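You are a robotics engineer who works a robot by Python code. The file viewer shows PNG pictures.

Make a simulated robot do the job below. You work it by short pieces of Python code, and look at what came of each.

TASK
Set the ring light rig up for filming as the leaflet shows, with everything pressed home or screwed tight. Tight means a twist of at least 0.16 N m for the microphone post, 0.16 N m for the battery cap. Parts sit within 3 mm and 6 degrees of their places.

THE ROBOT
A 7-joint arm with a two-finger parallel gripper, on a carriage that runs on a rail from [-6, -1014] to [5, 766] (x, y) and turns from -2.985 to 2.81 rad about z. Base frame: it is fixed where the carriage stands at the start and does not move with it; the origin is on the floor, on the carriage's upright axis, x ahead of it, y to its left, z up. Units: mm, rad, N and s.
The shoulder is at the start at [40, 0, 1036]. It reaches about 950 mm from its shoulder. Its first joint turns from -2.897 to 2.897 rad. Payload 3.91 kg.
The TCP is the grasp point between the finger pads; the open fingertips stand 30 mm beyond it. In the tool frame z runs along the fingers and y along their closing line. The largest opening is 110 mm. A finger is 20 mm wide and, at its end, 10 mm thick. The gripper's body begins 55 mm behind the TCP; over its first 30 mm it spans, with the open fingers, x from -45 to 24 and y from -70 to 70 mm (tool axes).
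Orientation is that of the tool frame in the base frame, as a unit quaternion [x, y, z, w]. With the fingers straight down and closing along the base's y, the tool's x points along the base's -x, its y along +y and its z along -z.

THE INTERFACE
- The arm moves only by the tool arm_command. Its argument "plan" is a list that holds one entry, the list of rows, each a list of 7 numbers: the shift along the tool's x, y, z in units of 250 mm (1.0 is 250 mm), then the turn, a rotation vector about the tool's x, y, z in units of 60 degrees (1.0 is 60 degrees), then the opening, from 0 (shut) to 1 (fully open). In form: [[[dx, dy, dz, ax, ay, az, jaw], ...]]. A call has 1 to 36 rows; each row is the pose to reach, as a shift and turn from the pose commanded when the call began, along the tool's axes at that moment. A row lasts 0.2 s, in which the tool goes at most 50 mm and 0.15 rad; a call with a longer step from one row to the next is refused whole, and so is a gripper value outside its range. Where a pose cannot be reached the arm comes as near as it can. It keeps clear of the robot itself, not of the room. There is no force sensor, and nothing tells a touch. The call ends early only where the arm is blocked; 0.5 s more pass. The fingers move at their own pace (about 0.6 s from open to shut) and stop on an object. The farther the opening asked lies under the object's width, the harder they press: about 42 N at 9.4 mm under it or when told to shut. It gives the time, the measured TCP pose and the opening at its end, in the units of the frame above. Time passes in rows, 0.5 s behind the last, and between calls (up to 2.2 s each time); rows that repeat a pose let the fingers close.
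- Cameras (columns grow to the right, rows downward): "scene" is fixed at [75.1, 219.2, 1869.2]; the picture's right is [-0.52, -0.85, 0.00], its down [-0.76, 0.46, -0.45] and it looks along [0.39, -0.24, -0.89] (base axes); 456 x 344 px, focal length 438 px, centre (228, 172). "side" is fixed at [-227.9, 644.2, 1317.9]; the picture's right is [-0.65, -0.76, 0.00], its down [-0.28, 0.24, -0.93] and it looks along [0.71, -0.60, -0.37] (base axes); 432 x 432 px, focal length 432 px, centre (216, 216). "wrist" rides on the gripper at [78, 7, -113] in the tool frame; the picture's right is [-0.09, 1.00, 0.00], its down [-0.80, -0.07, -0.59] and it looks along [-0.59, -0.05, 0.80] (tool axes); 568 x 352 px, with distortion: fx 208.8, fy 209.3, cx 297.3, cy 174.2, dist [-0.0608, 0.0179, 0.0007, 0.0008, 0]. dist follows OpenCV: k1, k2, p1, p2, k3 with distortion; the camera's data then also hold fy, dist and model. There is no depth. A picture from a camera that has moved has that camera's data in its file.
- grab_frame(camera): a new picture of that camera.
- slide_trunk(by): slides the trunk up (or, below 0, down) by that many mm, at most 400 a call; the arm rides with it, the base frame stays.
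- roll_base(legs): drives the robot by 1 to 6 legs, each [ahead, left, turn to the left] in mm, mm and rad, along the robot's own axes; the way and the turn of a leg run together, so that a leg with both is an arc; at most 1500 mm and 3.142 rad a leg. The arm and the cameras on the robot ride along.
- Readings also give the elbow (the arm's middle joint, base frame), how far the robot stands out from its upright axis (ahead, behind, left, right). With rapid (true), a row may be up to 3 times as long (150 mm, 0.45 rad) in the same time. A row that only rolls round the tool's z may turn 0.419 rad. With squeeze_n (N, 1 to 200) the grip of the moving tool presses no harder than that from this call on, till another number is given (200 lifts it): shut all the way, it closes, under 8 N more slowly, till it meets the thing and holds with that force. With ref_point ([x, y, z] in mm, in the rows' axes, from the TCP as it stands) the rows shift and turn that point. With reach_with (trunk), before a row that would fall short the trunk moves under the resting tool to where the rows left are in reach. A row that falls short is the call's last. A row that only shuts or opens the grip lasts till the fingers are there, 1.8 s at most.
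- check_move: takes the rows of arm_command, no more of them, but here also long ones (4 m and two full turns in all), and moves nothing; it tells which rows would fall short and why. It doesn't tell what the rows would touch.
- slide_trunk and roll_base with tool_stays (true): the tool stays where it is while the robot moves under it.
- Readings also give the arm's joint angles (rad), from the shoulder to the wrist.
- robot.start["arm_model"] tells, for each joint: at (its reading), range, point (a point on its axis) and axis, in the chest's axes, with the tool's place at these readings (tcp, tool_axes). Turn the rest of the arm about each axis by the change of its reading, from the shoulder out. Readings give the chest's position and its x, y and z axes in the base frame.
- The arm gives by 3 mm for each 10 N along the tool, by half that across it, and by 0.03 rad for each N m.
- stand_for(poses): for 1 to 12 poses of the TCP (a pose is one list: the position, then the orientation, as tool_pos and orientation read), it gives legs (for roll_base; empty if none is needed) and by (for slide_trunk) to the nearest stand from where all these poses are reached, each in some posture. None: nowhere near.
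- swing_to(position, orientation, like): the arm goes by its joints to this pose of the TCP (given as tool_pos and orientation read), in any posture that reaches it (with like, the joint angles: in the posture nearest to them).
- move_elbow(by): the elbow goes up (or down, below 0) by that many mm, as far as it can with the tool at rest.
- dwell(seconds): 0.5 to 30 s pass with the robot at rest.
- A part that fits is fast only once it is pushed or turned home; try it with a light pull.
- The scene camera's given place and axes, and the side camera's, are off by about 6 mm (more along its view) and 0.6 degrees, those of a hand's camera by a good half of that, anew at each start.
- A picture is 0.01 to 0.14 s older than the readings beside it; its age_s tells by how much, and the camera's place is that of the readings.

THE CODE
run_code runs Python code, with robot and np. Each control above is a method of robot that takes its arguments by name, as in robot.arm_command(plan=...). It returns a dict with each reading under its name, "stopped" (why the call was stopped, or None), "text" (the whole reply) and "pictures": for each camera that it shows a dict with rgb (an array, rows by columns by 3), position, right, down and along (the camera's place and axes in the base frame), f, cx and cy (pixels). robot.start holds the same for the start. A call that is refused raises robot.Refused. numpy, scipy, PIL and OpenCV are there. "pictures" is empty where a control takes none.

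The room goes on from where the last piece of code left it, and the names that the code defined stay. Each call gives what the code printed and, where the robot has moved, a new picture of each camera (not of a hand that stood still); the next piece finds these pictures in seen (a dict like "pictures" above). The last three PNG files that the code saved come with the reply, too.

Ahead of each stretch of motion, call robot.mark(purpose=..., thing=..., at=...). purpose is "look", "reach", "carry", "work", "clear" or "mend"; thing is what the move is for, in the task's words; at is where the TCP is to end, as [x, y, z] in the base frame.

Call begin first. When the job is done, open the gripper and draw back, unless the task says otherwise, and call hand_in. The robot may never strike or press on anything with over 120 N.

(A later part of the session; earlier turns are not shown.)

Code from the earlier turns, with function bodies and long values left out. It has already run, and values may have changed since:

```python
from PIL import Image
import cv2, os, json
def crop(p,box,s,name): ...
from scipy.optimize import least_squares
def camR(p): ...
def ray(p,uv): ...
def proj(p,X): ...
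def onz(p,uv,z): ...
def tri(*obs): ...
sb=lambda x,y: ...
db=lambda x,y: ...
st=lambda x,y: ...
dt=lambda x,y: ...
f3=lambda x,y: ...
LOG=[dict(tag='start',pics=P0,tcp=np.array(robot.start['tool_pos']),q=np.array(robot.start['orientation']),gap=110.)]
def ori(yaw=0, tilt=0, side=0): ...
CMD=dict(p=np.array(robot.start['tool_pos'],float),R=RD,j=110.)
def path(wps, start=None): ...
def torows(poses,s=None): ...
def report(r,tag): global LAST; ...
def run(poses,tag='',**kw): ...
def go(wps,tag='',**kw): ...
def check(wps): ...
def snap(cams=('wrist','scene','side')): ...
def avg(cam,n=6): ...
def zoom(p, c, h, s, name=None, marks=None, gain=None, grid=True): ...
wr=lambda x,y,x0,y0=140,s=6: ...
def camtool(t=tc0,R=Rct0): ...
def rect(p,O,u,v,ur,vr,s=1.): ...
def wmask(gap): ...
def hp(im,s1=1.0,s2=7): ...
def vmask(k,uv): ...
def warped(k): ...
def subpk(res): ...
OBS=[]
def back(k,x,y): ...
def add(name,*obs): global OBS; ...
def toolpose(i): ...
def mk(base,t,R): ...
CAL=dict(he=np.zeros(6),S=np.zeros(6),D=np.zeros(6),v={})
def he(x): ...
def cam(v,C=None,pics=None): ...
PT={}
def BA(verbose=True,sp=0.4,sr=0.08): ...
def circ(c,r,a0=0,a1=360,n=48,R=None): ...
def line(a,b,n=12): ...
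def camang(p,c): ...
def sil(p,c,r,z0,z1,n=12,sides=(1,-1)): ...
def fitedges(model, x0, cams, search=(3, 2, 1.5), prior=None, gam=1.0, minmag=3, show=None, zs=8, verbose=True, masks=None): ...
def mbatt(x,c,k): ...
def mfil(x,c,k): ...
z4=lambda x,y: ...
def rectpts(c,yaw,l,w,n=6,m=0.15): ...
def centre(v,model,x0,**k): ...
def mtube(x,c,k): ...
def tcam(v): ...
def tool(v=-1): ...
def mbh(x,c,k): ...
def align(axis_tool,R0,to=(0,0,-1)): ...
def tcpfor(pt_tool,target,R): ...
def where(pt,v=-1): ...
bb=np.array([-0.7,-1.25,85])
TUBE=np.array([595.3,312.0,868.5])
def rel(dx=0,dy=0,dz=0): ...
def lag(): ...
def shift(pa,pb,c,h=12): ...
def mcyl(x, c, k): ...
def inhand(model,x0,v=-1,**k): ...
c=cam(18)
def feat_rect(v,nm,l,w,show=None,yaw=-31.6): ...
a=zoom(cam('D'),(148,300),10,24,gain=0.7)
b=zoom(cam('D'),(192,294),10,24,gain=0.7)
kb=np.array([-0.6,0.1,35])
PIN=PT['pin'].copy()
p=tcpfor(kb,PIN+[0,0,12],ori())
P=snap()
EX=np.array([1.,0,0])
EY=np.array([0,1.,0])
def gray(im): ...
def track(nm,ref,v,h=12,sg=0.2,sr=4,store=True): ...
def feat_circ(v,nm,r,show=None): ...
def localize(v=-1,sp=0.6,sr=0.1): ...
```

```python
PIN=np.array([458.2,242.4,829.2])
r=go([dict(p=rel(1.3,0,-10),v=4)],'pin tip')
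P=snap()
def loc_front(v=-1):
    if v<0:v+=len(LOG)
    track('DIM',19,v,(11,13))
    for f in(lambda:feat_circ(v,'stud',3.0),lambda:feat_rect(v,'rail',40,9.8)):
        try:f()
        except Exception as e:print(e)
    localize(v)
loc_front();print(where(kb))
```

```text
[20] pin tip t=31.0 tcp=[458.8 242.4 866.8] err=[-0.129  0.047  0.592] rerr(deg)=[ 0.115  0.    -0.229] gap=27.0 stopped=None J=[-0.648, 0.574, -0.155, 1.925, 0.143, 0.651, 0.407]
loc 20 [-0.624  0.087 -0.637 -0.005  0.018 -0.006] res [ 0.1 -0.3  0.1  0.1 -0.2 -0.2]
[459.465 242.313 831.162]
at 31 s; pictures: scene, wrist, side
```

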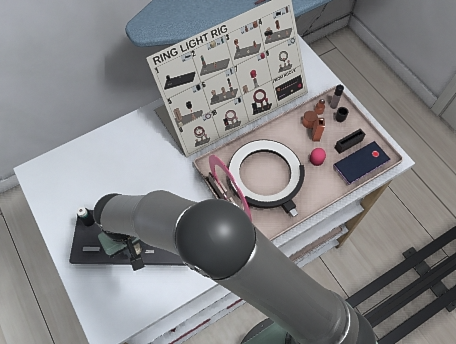

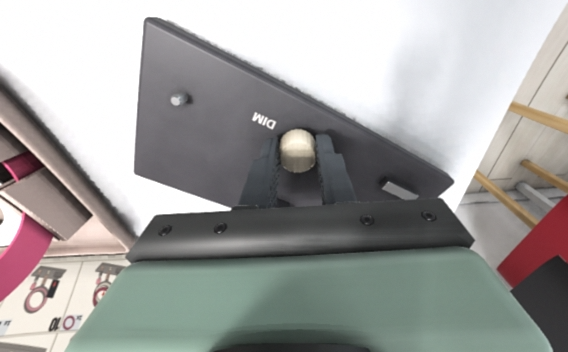

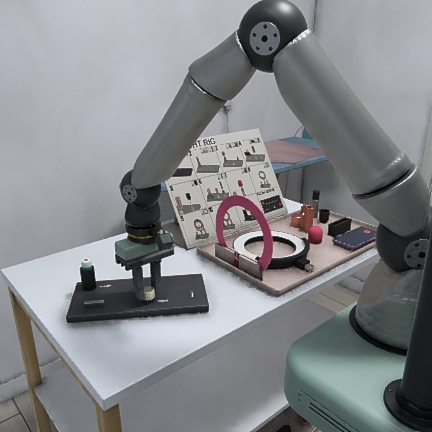

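```python
robot.mark(purpose='work',thing='knob',at=[457.6,242.4,854])
r=go([dict(p=rel(-1.1,0,-0.7),v=3),dict(p=rel(-1.1,0,-7),v=3)],'knob on')
P=snap();loc_front();print(where(kb))
```

```text
[21] knob on t=32.3 tcp=[457.1 242.9 857.2] err=[-0.729  0.547 -2.008] rerr(deg)=[ 0.     0.115 -0.229] gap=27.0 stopped=None J=[-0.649, 0.59, -0.154, 1.929, 0.145, 0.635, 0.408]
loc 21 [ 0.681  0.25   0.716  0.017 -0.018 -0.007] res [ 0.2  0.1 -0.1  0.1  0.1  0.3]
[457.627 242.719 822.636]
at 32 s; pictures: scene, wrist, side
```

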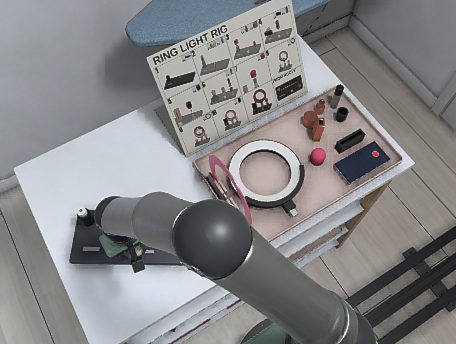

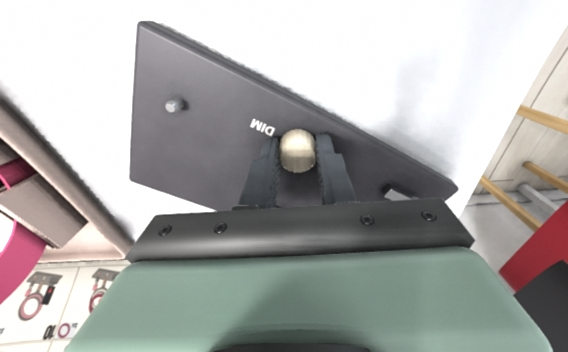

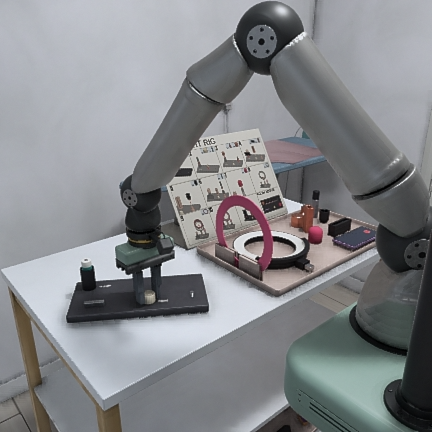

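```python
r=go([dict(p=rel(0,0,-9),v=3)],'knob press')
P=snap();track('DIM',19,-1,(11,13));feat_circ(len(LOG)-1,'stud',3.0);localize();print(where(kb), shift(LOG[-2]['pics']['wrist'],P['wrist'],(298,135),(14,10)))
```

```text
[22] knob press t=33.0 tcp=[456.7 242.7 855. ] err=[-1.129  0.347  4.792] rerr(deg)=[ 0.115  0.    -0.115] gap=27.0 stopped=None J=[-0.648, 0.595, -0.15, 1.93, 0.147, 0.625, 0.407]
loc 22 [-0.042 -0.031  0.136  0.002 -0.004 -0.019] res [ 0.1  0.3 -0.1 -0.3]
[457.064 242.691 820.365] [-0.129  0.549  0.996]
at 33 s; pictures: scene, wrist, side
```

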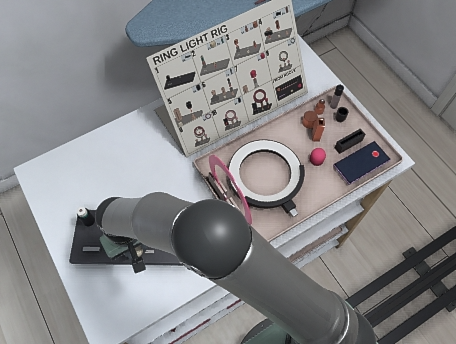

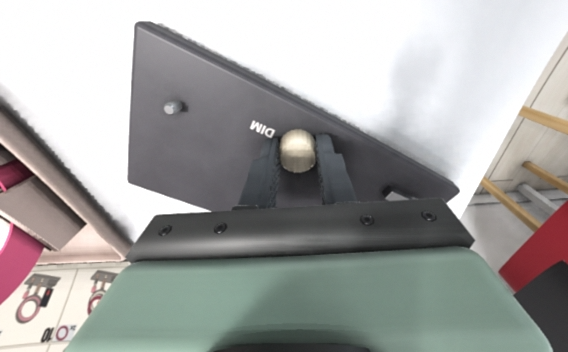

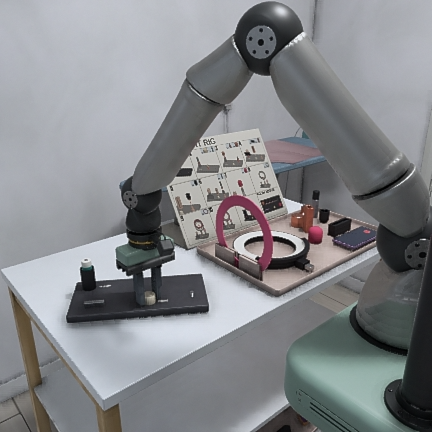

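```python
r=go([dict(p=rel(0,0,-6),v=3)],'knob press2')
P=snap();track('DIM',19,-1,(11,13));feat_circ(len(LOG)-1,'stud',3.0);localize();print(where(kb), shift(LOG[-2]['pics']['wrist'],P['wrist'],(298,150),(14,22)),shift(LOG[-2]['pics']['wrist'],P['wrist'],(172,107),12))
```

```text
[23] knob press2 t=33.6 tcp=[456.7 242.7 854.9] err=[-1.129  0.347 10.692] rerr(deg)=[ 0.    -0.115 -0.229] gap=27.0 stopped=None J=[-0.649, 0.599, -0.152, 1.929, 0.145, 0.627, 0.408]
loc 23 [-0.039  0.008  0.098  0.002 -0.003 -0.014] res [ 0.1  0.2 -0.1 -0.2]
[457.147 242.678 820.291] [ 0.    -0.056  0.998] [-0.054  0.043  0.999]
at 34 s; pictures: scene, wrist, side
```

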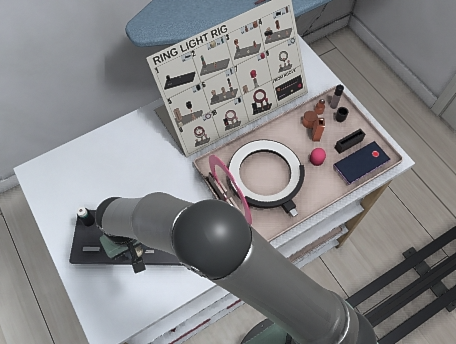

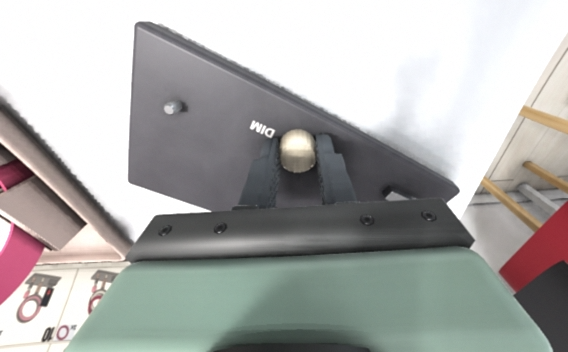

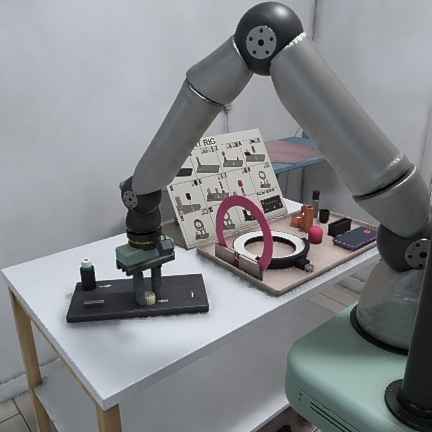

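```python
r=go([dict(p=rel(0,0,13.2),v=5)],'knob pull')
P=snap();track('DIM',19,-1,(11,13));feat_circ(len(LOG)-1,'stud',3.0);localize();print(where(kb), shift(LOG[-2]['pics']['wrist'],P['wrist'],(298,150),(14,22)),shift(LOG[-2]['pics']['wrist'],P['wrist'],(172,107),12),shift(LOG[-2]['pics']['wrist'],P['wrist'],(530,170),14))
```

```text
[24] knob pull t=34.6 tcp=[456.8 242.7 855. ] err=[-1.029  0.347 -2.408] rerr(deg)=[ 0.     0.    -0.115] gap=27.0 stopped=None J=[-0.648, 0.592, -0.15, 1.932, 0.143, 0.627, 0.408]
loc 24 [-0.079 -0.037  0.108  0.002 -0.003 -0.018] res [ 0.   0.3 -0.1 -0.3]
[457.092 242.665 820.378] [-0.021  0.053  1.   ] [ 0.037 -0.219  0.998] [-0.344  0.422  0.996]
at 35 s; pictures: scene, wrist, side
```

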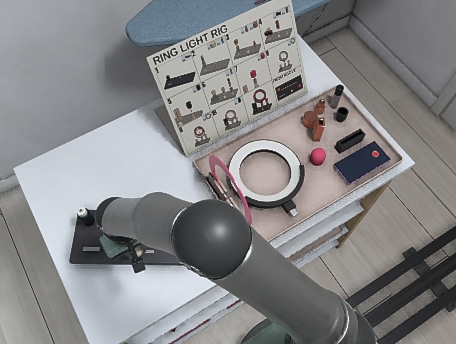

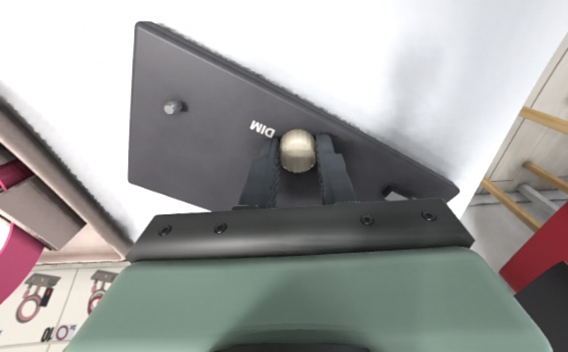

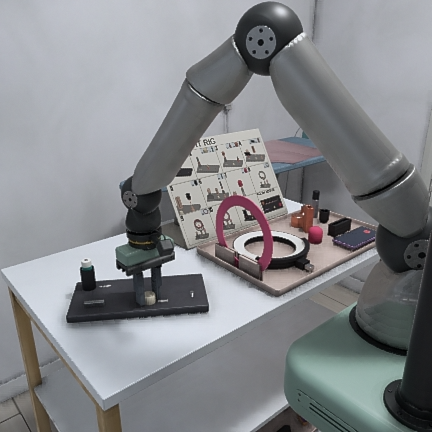

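```python
r=go([dict(p=rel(0,0,1.5),v=5)],'knob pull2')
P=snap();track('DIM',19,-1,(11,13));feat_circ(len(LOG)-1,'stud',3.0);localize();print(where(kb), shift(LOG[-2]['pics']['wrist'],P['wrist'],(298,150),(14,22)),shift(LOG[-2]['pics']['wrist'],P['wrist'],(172,107),12),shift(LOG[-2]['pics']['wrist'],P['wrist'],(530,170),14),shift(LOG[-2]['pics']['side'],P['side'],(140,315),(70,10)))
```

```text
[25] knob pull2 t=35.2 tcp=[458.7 242.  857.8] err=[ 0.871 -0.353 -1.108] rerr(deg)=[ 0.115  0.    -0.115] gap=27.0 stopped=None J=[-0.646, 0.588, -0.15, 1.932, 0.145, 0.632, 0.407]
loc 25 [-0.805  0.513 -0.315  0.015  0.008 -0.021] res [ 0.2 -0.2 -0.  -0.2]
[457.486 242.352 822.902] [ 0.101 -0.24   0.998] [ 2.067 -1.559  0.992] [-0.591 -0.542  0.996] [0.011 0.005 1.   ]
at 35 s; pictures: scene, wrist, side
```

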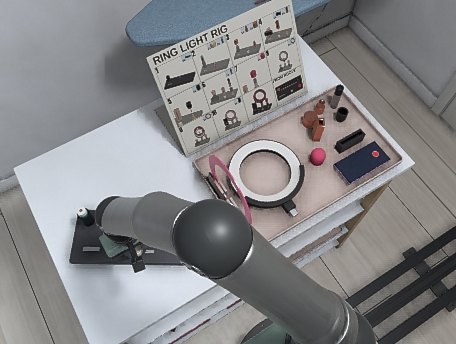

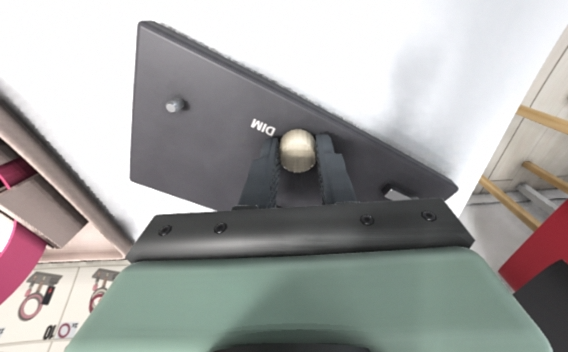

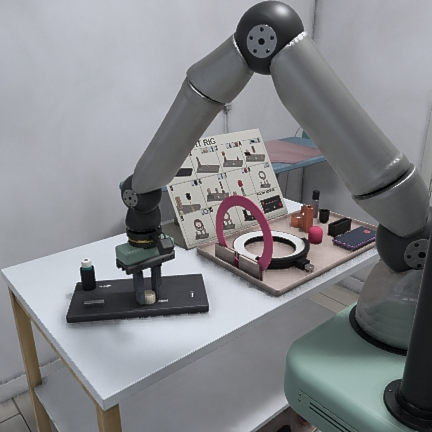

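```python
robot.mark(purpose='mend',thing='knob',at=[457.6,242.4,855])
r=go([dict(p=rel(0,0,12.5),v=7),dict(p=rel(0,0,-1),v=4)],'knob again')
P=snap();track('DIM',19,-1,(11,13));feat_circ(len(LOG)-1,'stud',3.0);localize();print(where(kb))
```

```text
[26] knob again t=36.5 tcp=[458.3 243.4 864.8] err=[0.471 1.047 6.892] rerr(deg)=[ 0.115  0.    -0.229] gap=27.0 stopped=None J=[-0.649, 0.579, -0.152, 1.925, 0.14, 0.646, 0.412]
loc 26 [-0.688 -0.303 -0.104 -0.006  0.012 -0.008] res [-0.1 -0.2 -0.1 -0. ]
[458.034 242.978 829.389]
at 37 s; pictures: scene, wrist, side
```

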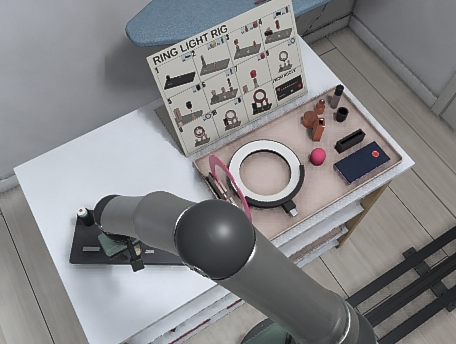

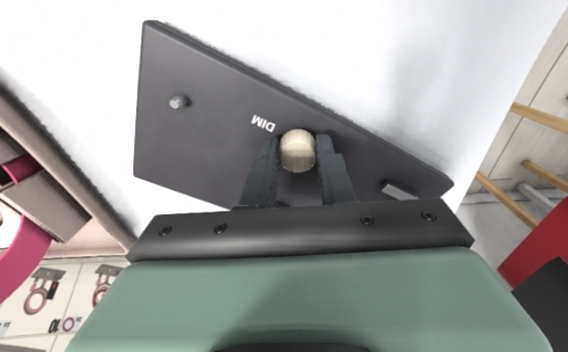

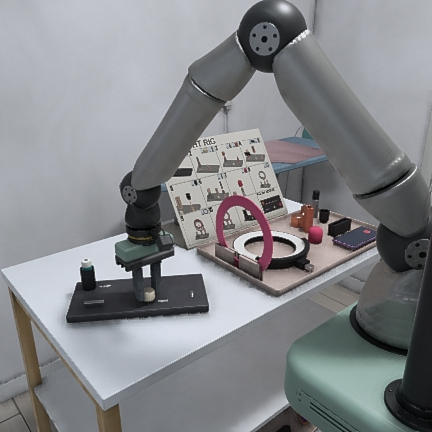

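```python
r=go([dict(p=rel(0,0,7),v=7),dict(p=rel(-0.8,-0.8,7),v=1),dict(p=rel(-0.8,-0.8,1),v=2)],'knob again2')
P=snap();track('DIM',19,-1,(11,13));feat_circ(len(LOG)-1,'stud',3.0);localize();print(where(kb))
```

```text
[27] knob again2 t=38.1 tcp=[455.8 242.2 859.2] err=[-1.229  0.647  0.292] rerr(deg)=[ 0.229 -0.229 -0.229] gap=27.0 stopped=None J=[-0.646, 0.583, -0.148, 1.937, 0.143, 0.627, 0.408]
loc 27 [ 0.081 -0.425  0.012 -0.007 -0.002  0.005] res [-0.3  0.   0.1  0. ]
[456.887 242.336 824.138]
at 38 s; pictures: scene, wrist, side
```

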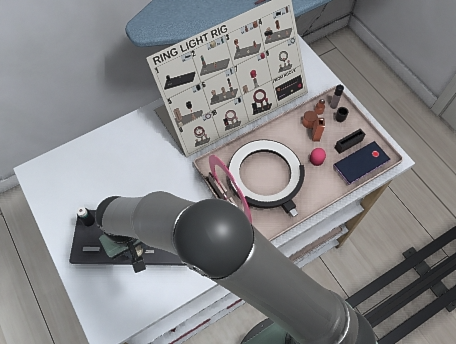

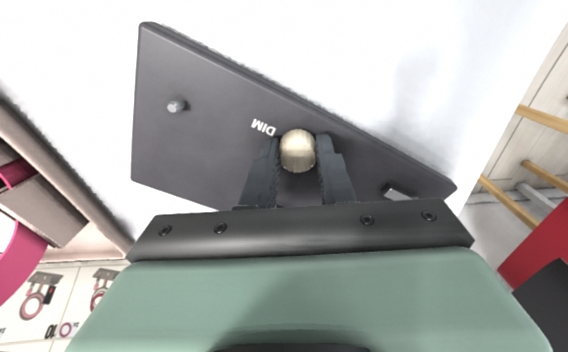

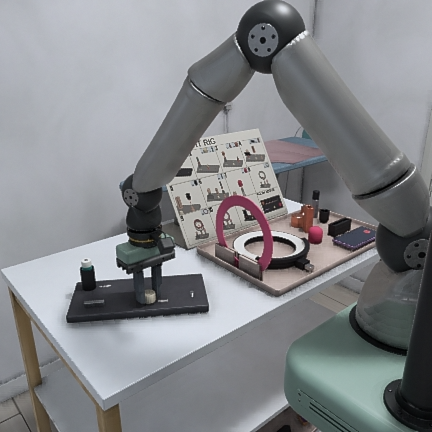

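```python
robot.mark(purpose='work',thing='knob',at=[457,242,855])
r=go([dict(p=rel(0.3,0,-4.5),v=2.3)],'knob seat')
P=snap();track('DIM',19,-1,(11,13));feat_circ(len(LOG)-1,'stud',3.0);localize();print(where(kb),shift(LOG[23]['pics']['wrist'],P['wrist'],(172,107),12))
```

```text
[28] knob seat t=38.7 tcp=[457.2 241.5 854.9] err=[-0.129 -0.053  0.492] rerr(deg)=[ 0.344 -0.115 -0.115] gap=27.0 stopped=None J=[-0.642, 0.59, -0.147, 1.936, 0.145, 0.623, 0.405]
loc 28 [-0.364 -0.04   0.706 -0.015  0.01  -0.023] res [ 0.6  0.3 -0.7 -0.3]
[457.263 242.085 820.808] [ 0.947 -0.592  0.996]
at 39 s; pictures: scene, wrist, side
```

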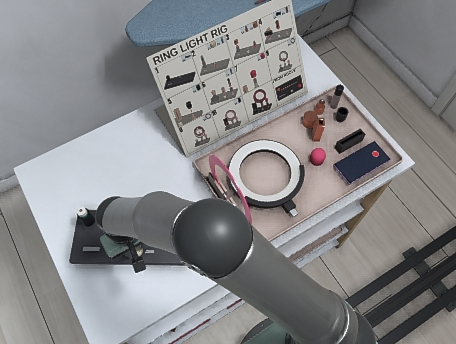

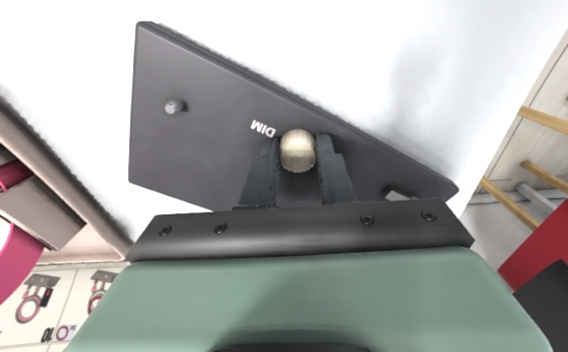

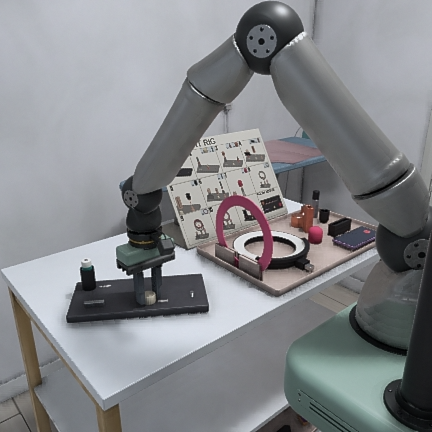

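```python
r=go([dict(p=rel(0,0,-10.5),v=4,hold=1),dict(p=rel(0,0,0),v=6)],'knob press3')
Pa=snap()
r=go([dict(p=rel(0,0,0),hold=1),dict(p=rel(0,0,5),v=2.5)],'knob slip pull',squeeze_n=2)
P=snap();track('DIM',19,-1,(11,13));feat_circ(len(LOG)-1,'stud',3.0);localize();print(where(kb))
print('knob in picture',shift(Pa['wrist'],P['wrist'],(298,150),(14,22)),'plate',shift(Pa['wrist'],P['wrist'],(172,107),12))
a=zoom(Pa['wrist'],(290,145),(45,35),7,gain=0.7);b=zoom(P['wrist'],(290,145),(45,35),7,gain=0.7)
c=zoom(Pa['side'],(150,292),(22,17),14,gain=0.7);d=zoom(P['side'],(150,292),(22,17),14,gain=0.7)
Image.fromarray(np.hstack([a,b])).save('a.png');Image.fromarray(np.hstack([c,d])).save('b.png')
```

```text
[29] knob press3 t=40.2 tcp=[458.4 242.7 855.3] err=[1.071 1.147 0.892] rerr(deg)=[0.115 0.    0.   ] gap=27.0 stopped=None J=[-0.644, 0.592, -0.147, 1.932, 0.143, 0.627, 0.408]
[30] knob slip pull t=41.2 tcp=[458.5 242.6 855.5] err=[ 1.171  1.047 -3.908] rerr(deg)=[ 0.229  0.229 -0.115] gap=27.9 stopped=None J=[-0.641, 0.592, -0.143, 1.932, 0.143, 0.63, 0.403]
loc 30 [-0.876 -0.257 -0.032 -0.005  0.011 -0.016] res [ 0.  -0.1 -0.2 -0.1]
[457.233 242.62  820.32 ]
knob in picture [0.111 0.054 0.997] plate [ 0.156 -0.394  0.997]
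at 41 s; pictures: scene, wrist, side, a.png, b.png
```

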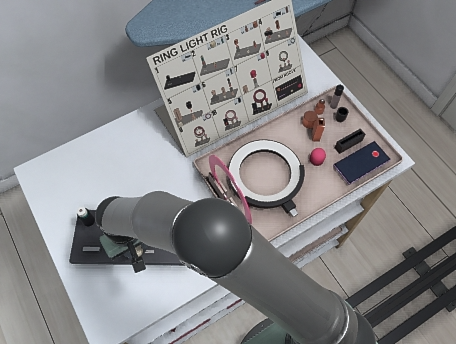

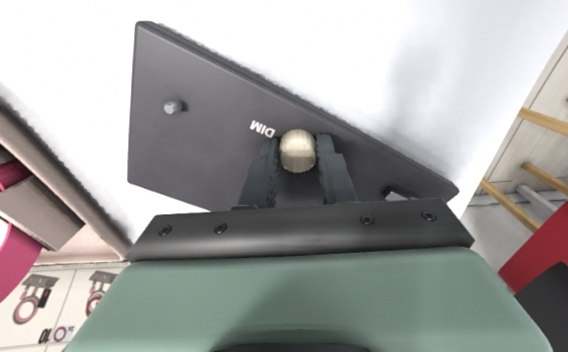

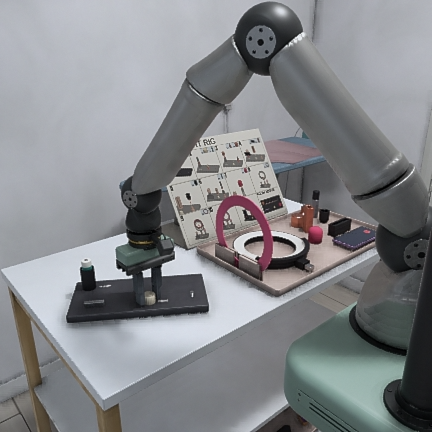

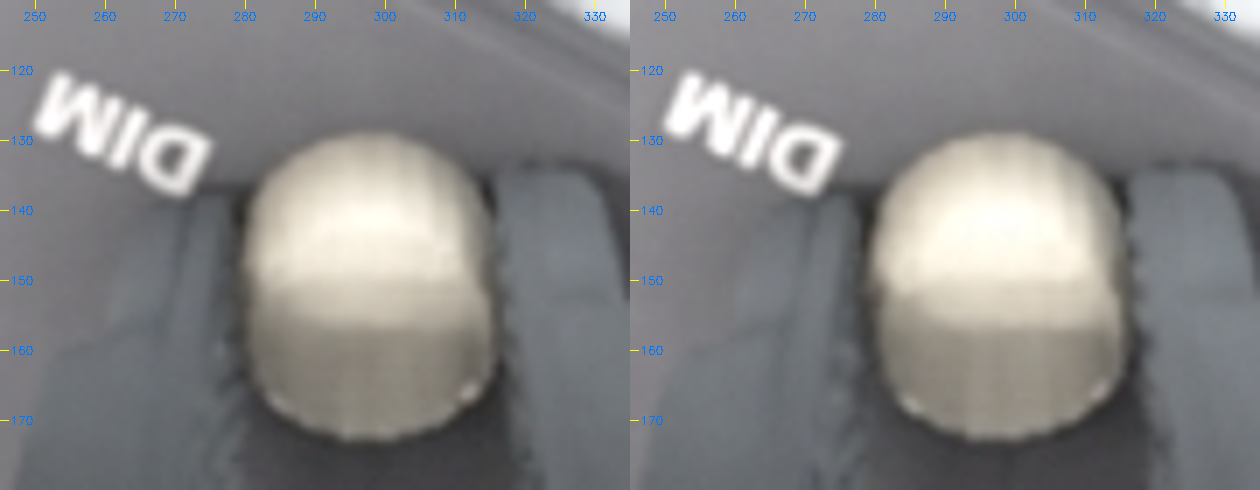

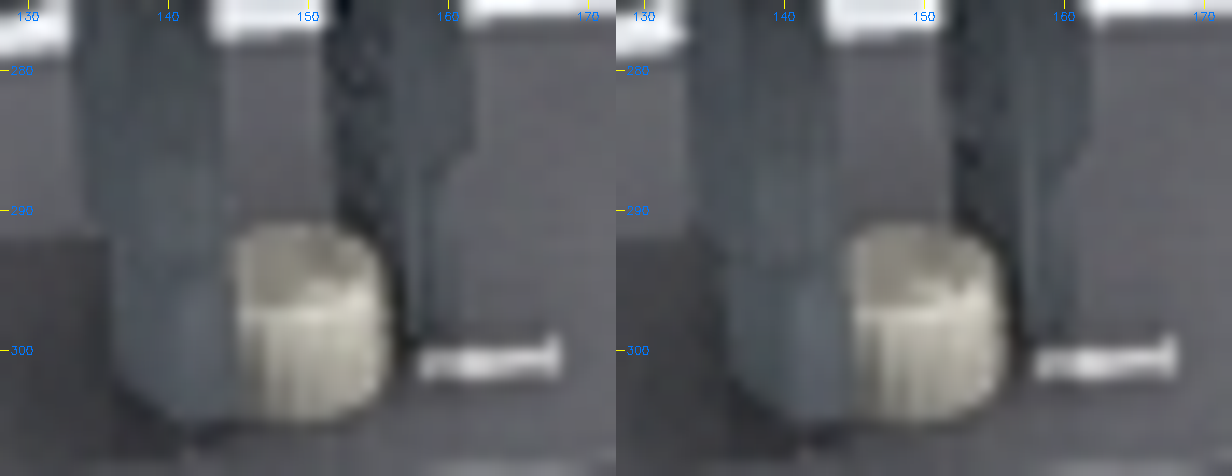

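```python
r=go([dict(p=rel(0,0.5,4),v=2)],'knob slip pull2',squeeze_n=1)
P=snap();track('DIM',19,-1,(11,13));feat_circ(len(LOG)-1,'stud',3.0);localize();print(where(kb))
print('knob in picture',shift(Pa['wrist'],P['wrist'],(298,150),(12,22)),'plate',shift(Pa['wrist'],P['wrist'],(172,107),12),'side knob',shift(Pa['side'],P['side'],(151,297),(4,7)),'side plate',shift(Pa['side'],P['side'],(140,315),(70,10)))
a=zoom(Pa['wrist'],(290,145),(45,35),7,gain=0.7);b=zoom(P['wrist'],(290,145),(45,35),7,gain=0.7)
c=zoom(Pa['side'],(150,292),(22,17),14,gain=0.7);d=zoom(P['side'],(150,292),(22,17),14,gain=0.7)
Image.fromarray(np.hstack([a,b])).save('a.png');Image.fromarray(np.hstack([c,d])).save('b.png')
```

```text
[31] knob slip pull2 t=42.1 tcp=[457.6 243.3 862.2] err=[ 0.271  1.247 -1.208] rerr(deg)=[-0.115 -0.115 -0.   ] gap=27.8 stopped=None J=[-0.648, 0.581, -0.15, 1.93, 0.136, 0.641, 0.412]
loc 31 [-0.584 -0.645  0.154 -0.015  0.011 -0.011] res [-0.1 -0.  -0.2 -0.1]
[457.892 242.368 826.946]
knob in picture [-0.068 -1.751  0.981] plate [ 4.875 -4.718  0.99 ] side knob [-0.35  -2.043  0.975] side plate [-0.001  0.024  0.999]
at 42 s; pictures: scene, wrist, side, a.png, b.png
```

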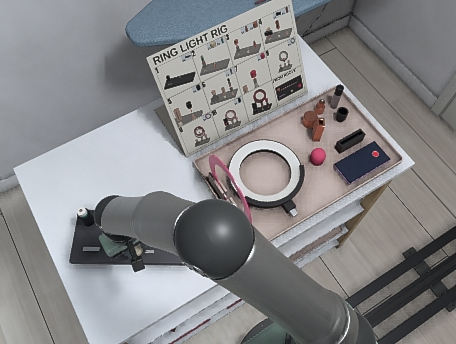

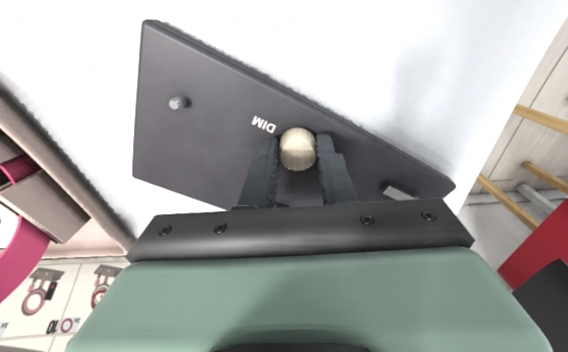

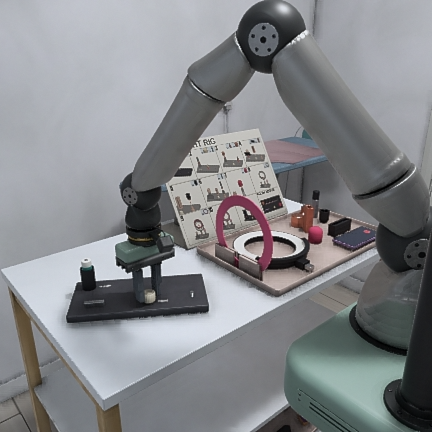

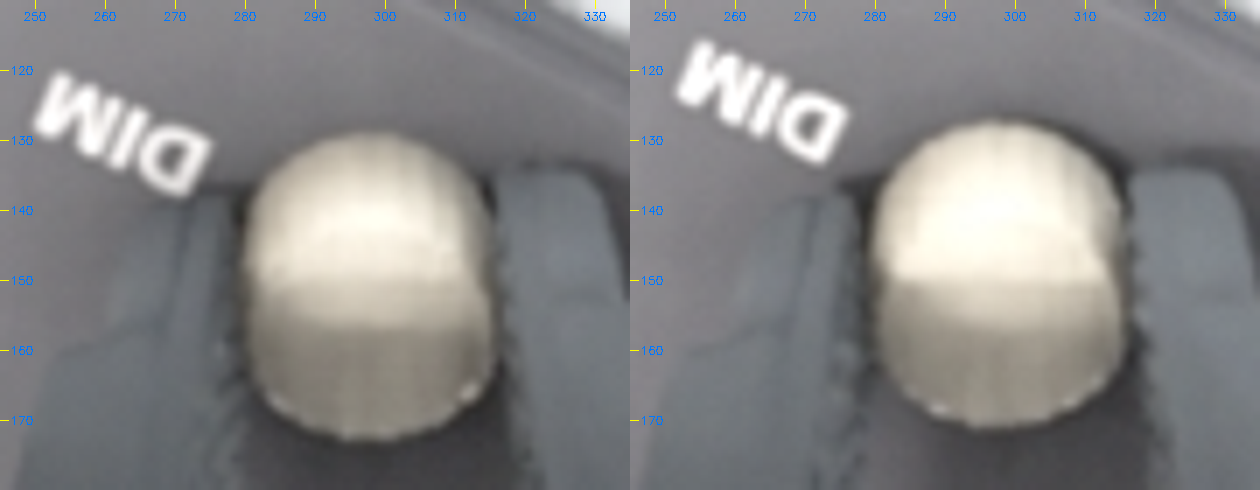

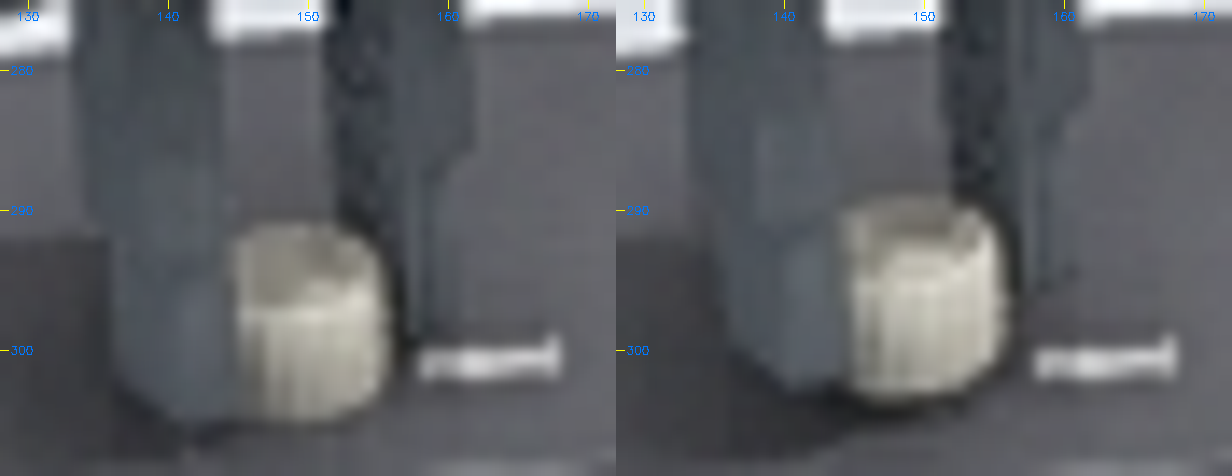

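```python
robot.mark(purpose='mend',thing='knob',at=[457,242,870])
r=go([dict(p=rel(0,0,0)),dict(p=rel(-0.5,0,8),v=4)],'knob clear',squeeze_n=200)
P=snap();track('DIM',19,-1,(11,13));feat_circ(len(LOG)-1,'stud',3.0);localize();print(where(kb))
for v in (21,23,29,30,31,32):
    x=inhand(lambda x,c,k:[circ([x[0],x[1],35+x[2]],13.6,-70,70,16),circ([x[0],x[1],17+x[2]],13.6,115,245,16)],[-0.6,0,0],v=v,prior=[3,3,0.01],verbose=False)
    print(v,x,shift(LOG[23]['pics']['side'],LOG[v]['pics']['side'],(151,297),(4,7)))
track('DIM',19,29,(11,13));feat_circ(29,'stud',3.0);localize(29);print(where(kb,29))
c=zoom(Pa['side'],(150,292),(22,17),14,gain=0.7);d=zoom(P['side'],(150,292),(22,17),14,gain=0.7)
Image.fromarray(np.hstack([c,d])).save('b.png')
```

```text
[32] knob clear t=43.2 tcp=[458.1 243.1 870.6] err=[ 1.271  1.047 -0.808] rerr(deg)=[-0.115 -0.115 -0.   ] gap=26.7 stopped=None J=[-0.651, 0.564, -0.154, 1.927, 0.131, 0.66, 0.415]
loc 32 [-0.431 -0.469  0.266 -0.015  0.01  -0.015] res [ 0.1  0.1 -0.3 -0.2]
[458.138 242.213 835.353]
21 [-0.699  0.005 -0.   ] [-0.52  -1.012  0.988]
23 [-0.761 -0.017  0.   ] [0. 0. 1.]
29 [-0.778 -0.015 -0.   ] [ 0.056 -0.041  0.999]
30 [-0.704  0.016  0.   ] [-0.04  -0.086  0.999]
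31 [0.758 0.109 0.001] [-0.218 -2.094  0.975]
Traceback (most recent call last):
  File "code47", line 7, in <module>
    print(v,x,shift(LOG[23]['pics']['side'],LOG[v]['pics']['side'],(151,297),(4,7)))
              ~~~~~^^^^^^^^^^^^^^^^^^^^^^^^^^^^^^^^^^^^^^^^^^^^^^^^^^^^^^^^^^^^^^^^
  File "code27", line 6, in shift
    cc,M=cv2.findTransformECC(np.ascontiguousarray(a[y-hy:y+hy,x-hx:x+hx]),b,M,cv2.MOTION_TRANSLATION,(3,100,1e-6),None,1)
         ~~~~~~~~~~~~~~~~~~~~^^^^^^^^^^^^^^^^^^^^^^^^^^^^^^^^^^^^^^^^^^^^^^^^^^^^^^^^^^^^^^^^^^^^^^^^^^^^^^^^^^^^^^^^^^^^^
cv2.error: OpenCV(4.12.0) /io/opencv/modules/video/src/ecc.cpp:589: error: (-7:Iterations do not converge) The algorithm stopped before its convergence. The correlation is going to be minimized. Images may be uncorrelated or non-overlapped in function 'findTransformECC'
at 43 s; pictures: scene, wrist, side
```

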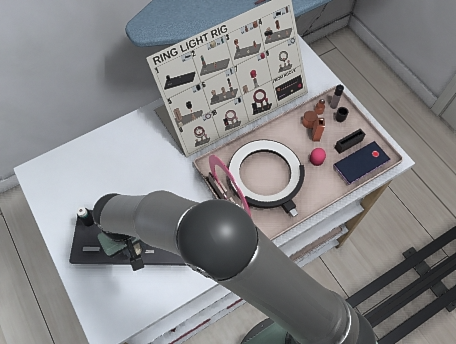

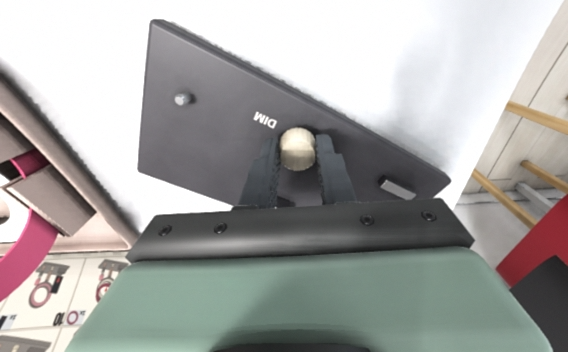

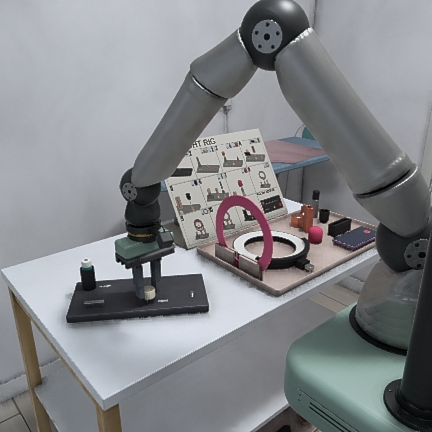

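```python
mk_=lambda x,c,k:[circ([x[0],x[1],35+x[2]],13.6,-70,70,16),circ([x[0]+x[3],x[1],17+x[2]],13.6,115,245,16)]
for v in (23,31,32):
    print(v,inhand(mk_,[-0.6,0,0,0],v=v,prior=[3,3,0.01,3],verbose=False,show='a.png'))
track('DIM',19,29,(11,13));feat_circ(29,'stud',3.0);localize(29);print(where(kb,29))
t=[zoom(LOG[v]['pics']['side'],(150,292),(14,17),14,gain=0.7) for v in(23,31,32)]
Image.fromarray(np.hstack(t)).save('b.png')
t=[zoom(LOG[v]['pics']['wrist'],(298,150),(28,30),8,gain=0.7) for v in(23,31,32)]
Image.fromarray(np.hstack(t)).save('c.png')
```

```text
23 [-0.805 -0.024 -0.     0.106]
31 [ 0.456  0.11  -0.     0.587]
32 [ 0.572  0.045 -0.     0.426]
loc 29 [-1.019 -0.25   0.008 -0.001  0.007 -0.032] res [ 0.   0.1 -0.2 -0.4]
[457.182 242.657 820.206]
at 43 s; pictures: a.png, b.png, c.png
```

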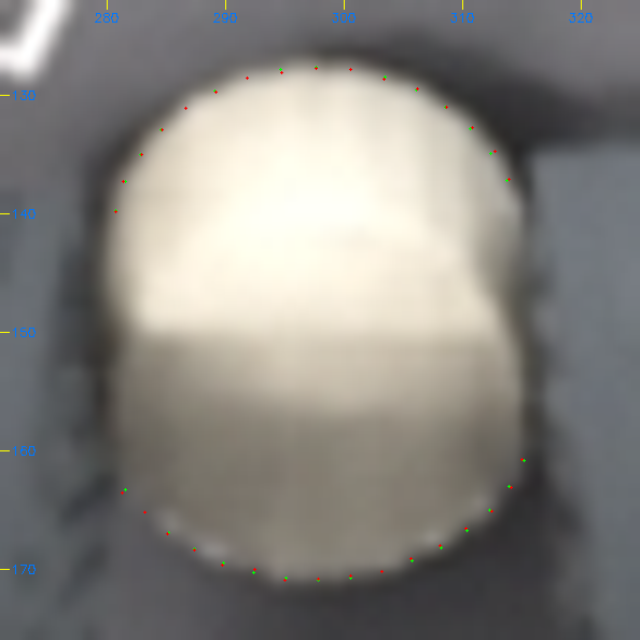

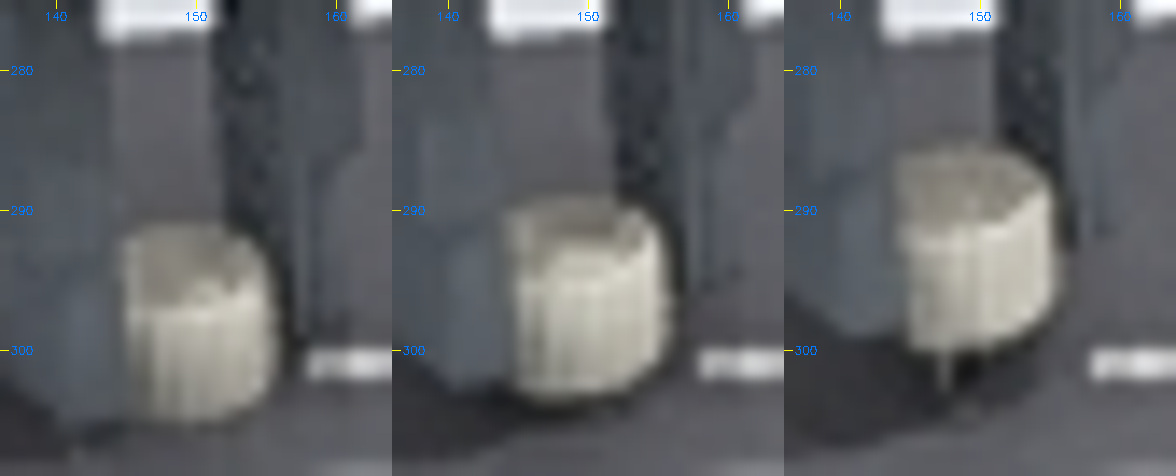

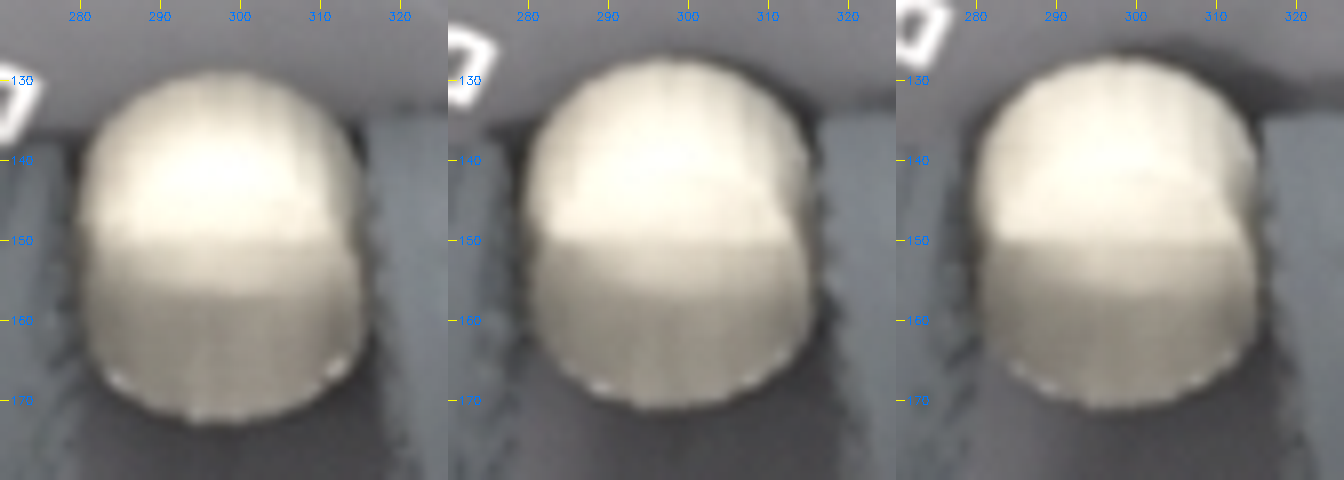

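```python
kb=np.array([-0.3,0.15,36.9])
def locq(v=-1):
    if v<0:v+=len(LOG)
    track('DIM',19,v,(11,13));feat_circ(v,'stud',3.0);localize(v)
r=go([dict(p=[457.3,242.1,868],v=3,b=1),dict(p=[457.3,242.1,861],v=3)],'knob on3')
P=snap();locq();print(where(kb))
if lag()[2]<2:
    robot.mark(purpose='work',thing='knob',at=[457,242,857])
    r=go([dict(p=[457.1,242.3,847],v=4,hold=1)],'knob press4')
    Pa=snap();locq();print(where(kb));zc=tool()[0][2]
    r=go([dict(p=[457.1,242.3,zc+2.0],v=6)],'knob pull3')
    P=snap();locq();print(where(kb),shift(Pa['wrist'],P['wrist'],(172,107),12))
```

```text
[33] knob on3 t=44.2 tcp=[457.2 241.8 860.9] err=[-0.1 -0.3 -0.1] rerr(deg)=[-0.115  0.    -0.   ] gap=26.7 stopped=None J=[-0.648, 0.583, -0.148, 1.932, 0.136, 0.637, 0.412]
loc 33 [-0.377  0.237  0.043 -0.001  0.01  -0.004] res [ 0.3 -0.2 -0.3  0. ]
[457.286 242.313 822.887]
[34] knob press4 t=45.5 tcp=[457.7 243.1 857.9] err=[ 0.6  0.8 10.9] rerr(deg)=[-0.115 -0.344  0.115] gap=26.7 stopped=None J=[-0.648, 0.593, -0.148, 1.93, 0.136, 0.627, 0.414]
loc 34 [-0.683 -0.396 -0.503  0.002  0.008  0.002] res [-0.4 -0.4  0.3  0.1]
[457.312 242.787 820.215]
[35] knob pull3 t=46.4 tcp=[457.8 243.1 857.9] err=[ 0.7    0.8   -1.213] rerr(deg)=[-0.115 -0.115 -0.   ] gap=26.7 stopped=None J=[-0.646, 0.588, -0.147, 1.932, 0.134, 0.628, 0.414]
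loc 35 [-0.35   0.268 -0.505  0.014  0.002 -0.003] res [-0.1 -0.3  0.3  0.1]
[457.367 242.698 820.151] [ 0.106 -0.066  0.998]
at 46 s; pictures: scene, wrist, side
```

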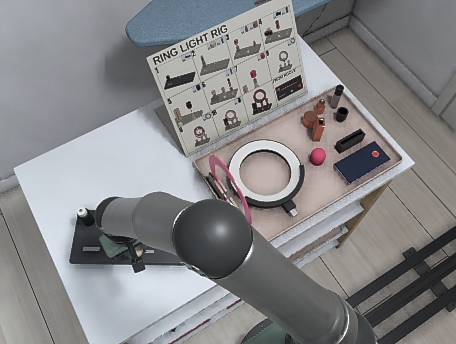

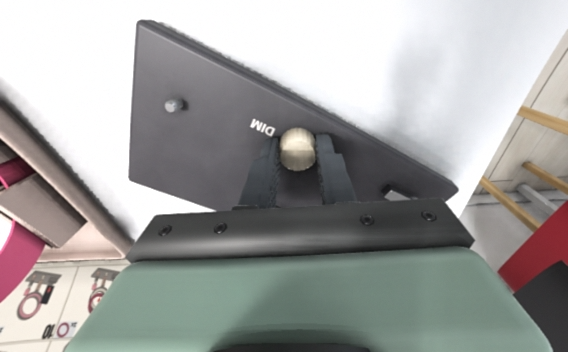

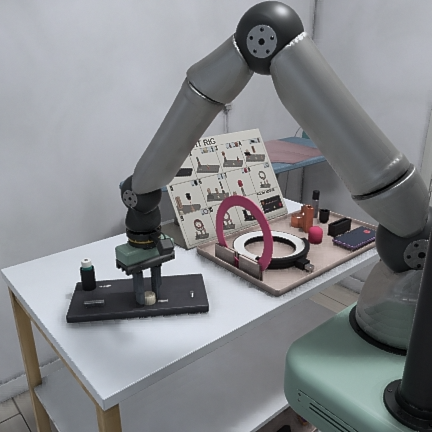

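```python
robot.mark(purpose='clear',thing='knob',at=[457,242,900])
r=go([dict(p=rel(0,0,-1.5),j=44,hold=1),dict(p=[457,242,900],v=30)],'knob release')
robot.mark(purpose='mend',thing='battery',at=[595,311.5,905.5])
r=go([dict(p=[490,258,950],b=25),dict(p=[595,311.3,955],b=25,j=40),dict(p=[595,311.3,905.5],v=14)],'batt again')
P=snap()
def locb(v=-1):
    if v<0:v+=len(LOG)
    track('+',7,v,6);feat_rect(v,'tab',15.3,9.4);feat_rect(v,'rail',39.4,9.2);localize(v)
locb();print(tool()[0])
for v in(10,11,12,13):
    if LOG[v]['pics']: locb(v);print(v,where(bb,v))
zoom(P['wrist'],(296,135),(40,40),10,'a.png',gain=0.6,marks=[proj(cam(-1),circ(TUBE,11.3)),proj(cam(-1),[*TUBE[:2],890])])
```

```text
[36] knob release t=47.7 tcp=[457.2 241.1 898.5] err=[ 0.2 -0.9 -1.5] rerr(deg)=[-0.    -0.229  0.115] gap=43.9 stopped=None J=[-0.654, 0.51, -0.161, 1.923, 0.115, 0.716, 0.428]
[37] batt again t=49.8 tcp=[596.  311.7 905. ] err=[ 1.   0.4 -0.5] rerr(deg)=[-0.115 -0.115  0.115] gap=40.9 stopped=None J=[-0.595, 0.843, -0.143, 1.267, 0.12, 1.038, 0.438]
loc 37 [-0.617  0.882 -0.224  0.034  0.017 -0.008] res [ 0.3 -0.1  0.1 -0.   0.  -0.2]
[595.191 312.389 904.816]
loc 10 [ 0.349  0.284 -0.086  0.012 -0.012  0.034] res [ 0.3 -0.1  0.1  0.3 -0.2 -0.1]
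10 [595.371 312.248 821.098]
loc 11 [-0.461 -0.307 -0.425 -0.003  0.008  0.039] res [ 0.1 -0.1  0.2  0.1 -0.5 -0.2]
11 [595.093 311.821 819.796]
loc 12 [-0.478 -0.258 -0.557  0.002  0.004  0.057] res [-0.  -0.   0.5  0.2 -0.6 -0.5]
12 [595.151 311.779 824.083]
loc 13 [ 0.698 -0.376 -0.014 -0.016 -0.021  0.047] res [ 0.1 -0.   0.   0.3 -0.3  0. ]
13 [594.931 311.675 819.654]
at 50 s; pictures: scene, wrist, side, a.png
```

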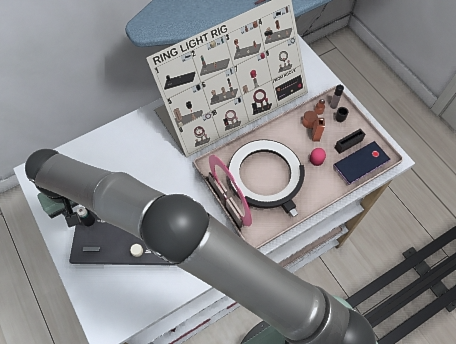

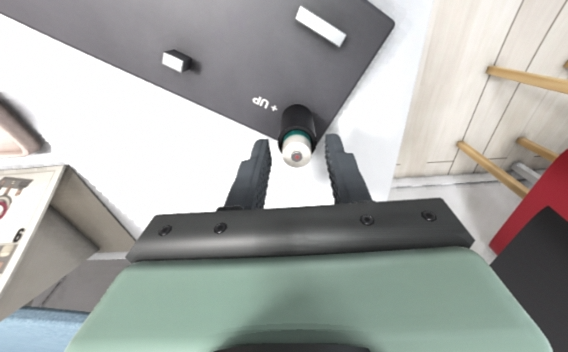

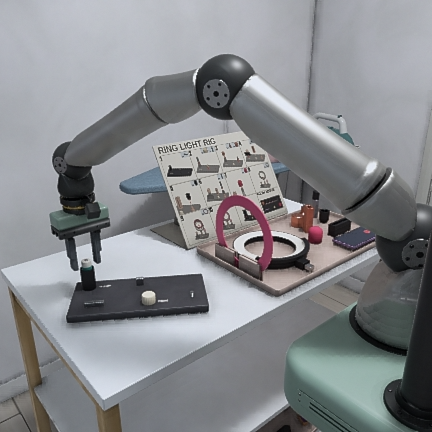

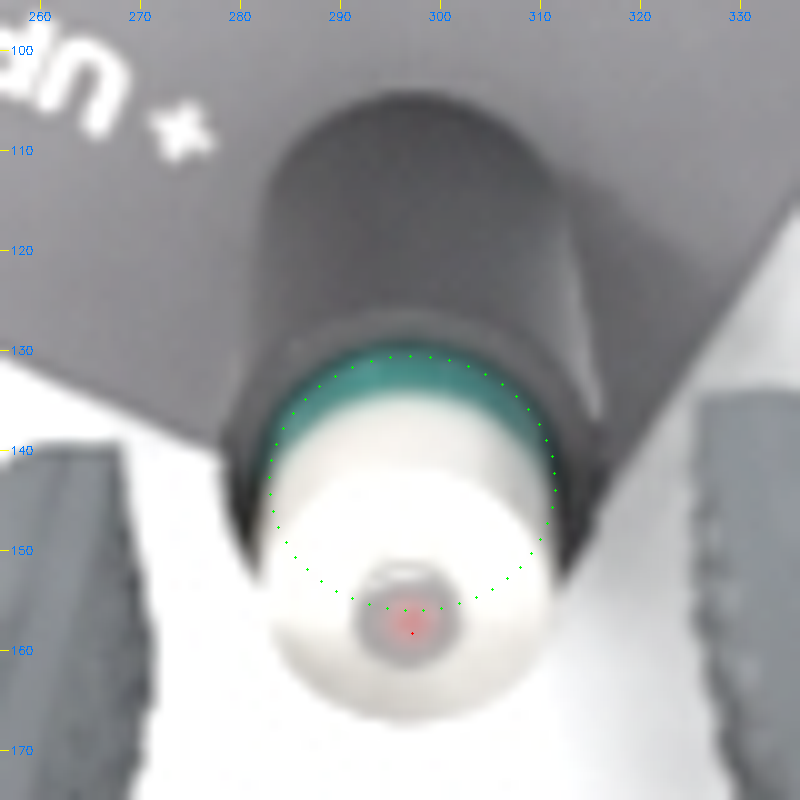

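```python
r=run([(CMD['p'],CMD['R'],0)],'batt regrip');Pa=snap();locb();print(tool()[0]);zc=tool()[0][2]
r=go([dict(p=[595,311.3,zc+2.4],v=6)],'batt light pull')
P=snap();locb();print(tool()[0],shift(Pa['wrist'],P['wrist'],(175,62),16),shift(Pa['wrist'],P['wrist'],(298,156),10))
```

```text
[38] batt regrip t=50.4 tcp=[595.1 311.8 905.6] err=[0.1 0.5 0.1] rerr(deg)=[-0.115 -0.115 -0.   ] gap=19.6 stopped=None J=[-0.595, 0.843, -0.143, 1.267, 0.12, 1.038, 0.438]
loc 38 [ 0.121  0.372 -0.143  0.018 -0.006  0.008] res [ 0.1 -0.   0.1  0.1 -0.  -0. ]
[595.626 311.634 905.298]
[39] batt light pull t=50.9 tcp=[595.1 311.3 907.5] err=[ 0.1    0.    -0.198] rerr(deg)=[-0.115 -0.115 -0.   ] gap=19.6 stopped=None J=[-0.595, 0.841, -0.143, 1.267, 0.12, 1.042, 0.438]
loc 39 [ 0.044  0.576 -0.298  0.028 -0.005  0.035] res [ 0.2 -0.1  0.3  0.3 -0.2 -0.2]
[595.518 311.668 907.259] [ 1.152 -0.216  0.998] [0.009 0.024 1.   ]
at 51 s; pictures: scene, wrist, side
```

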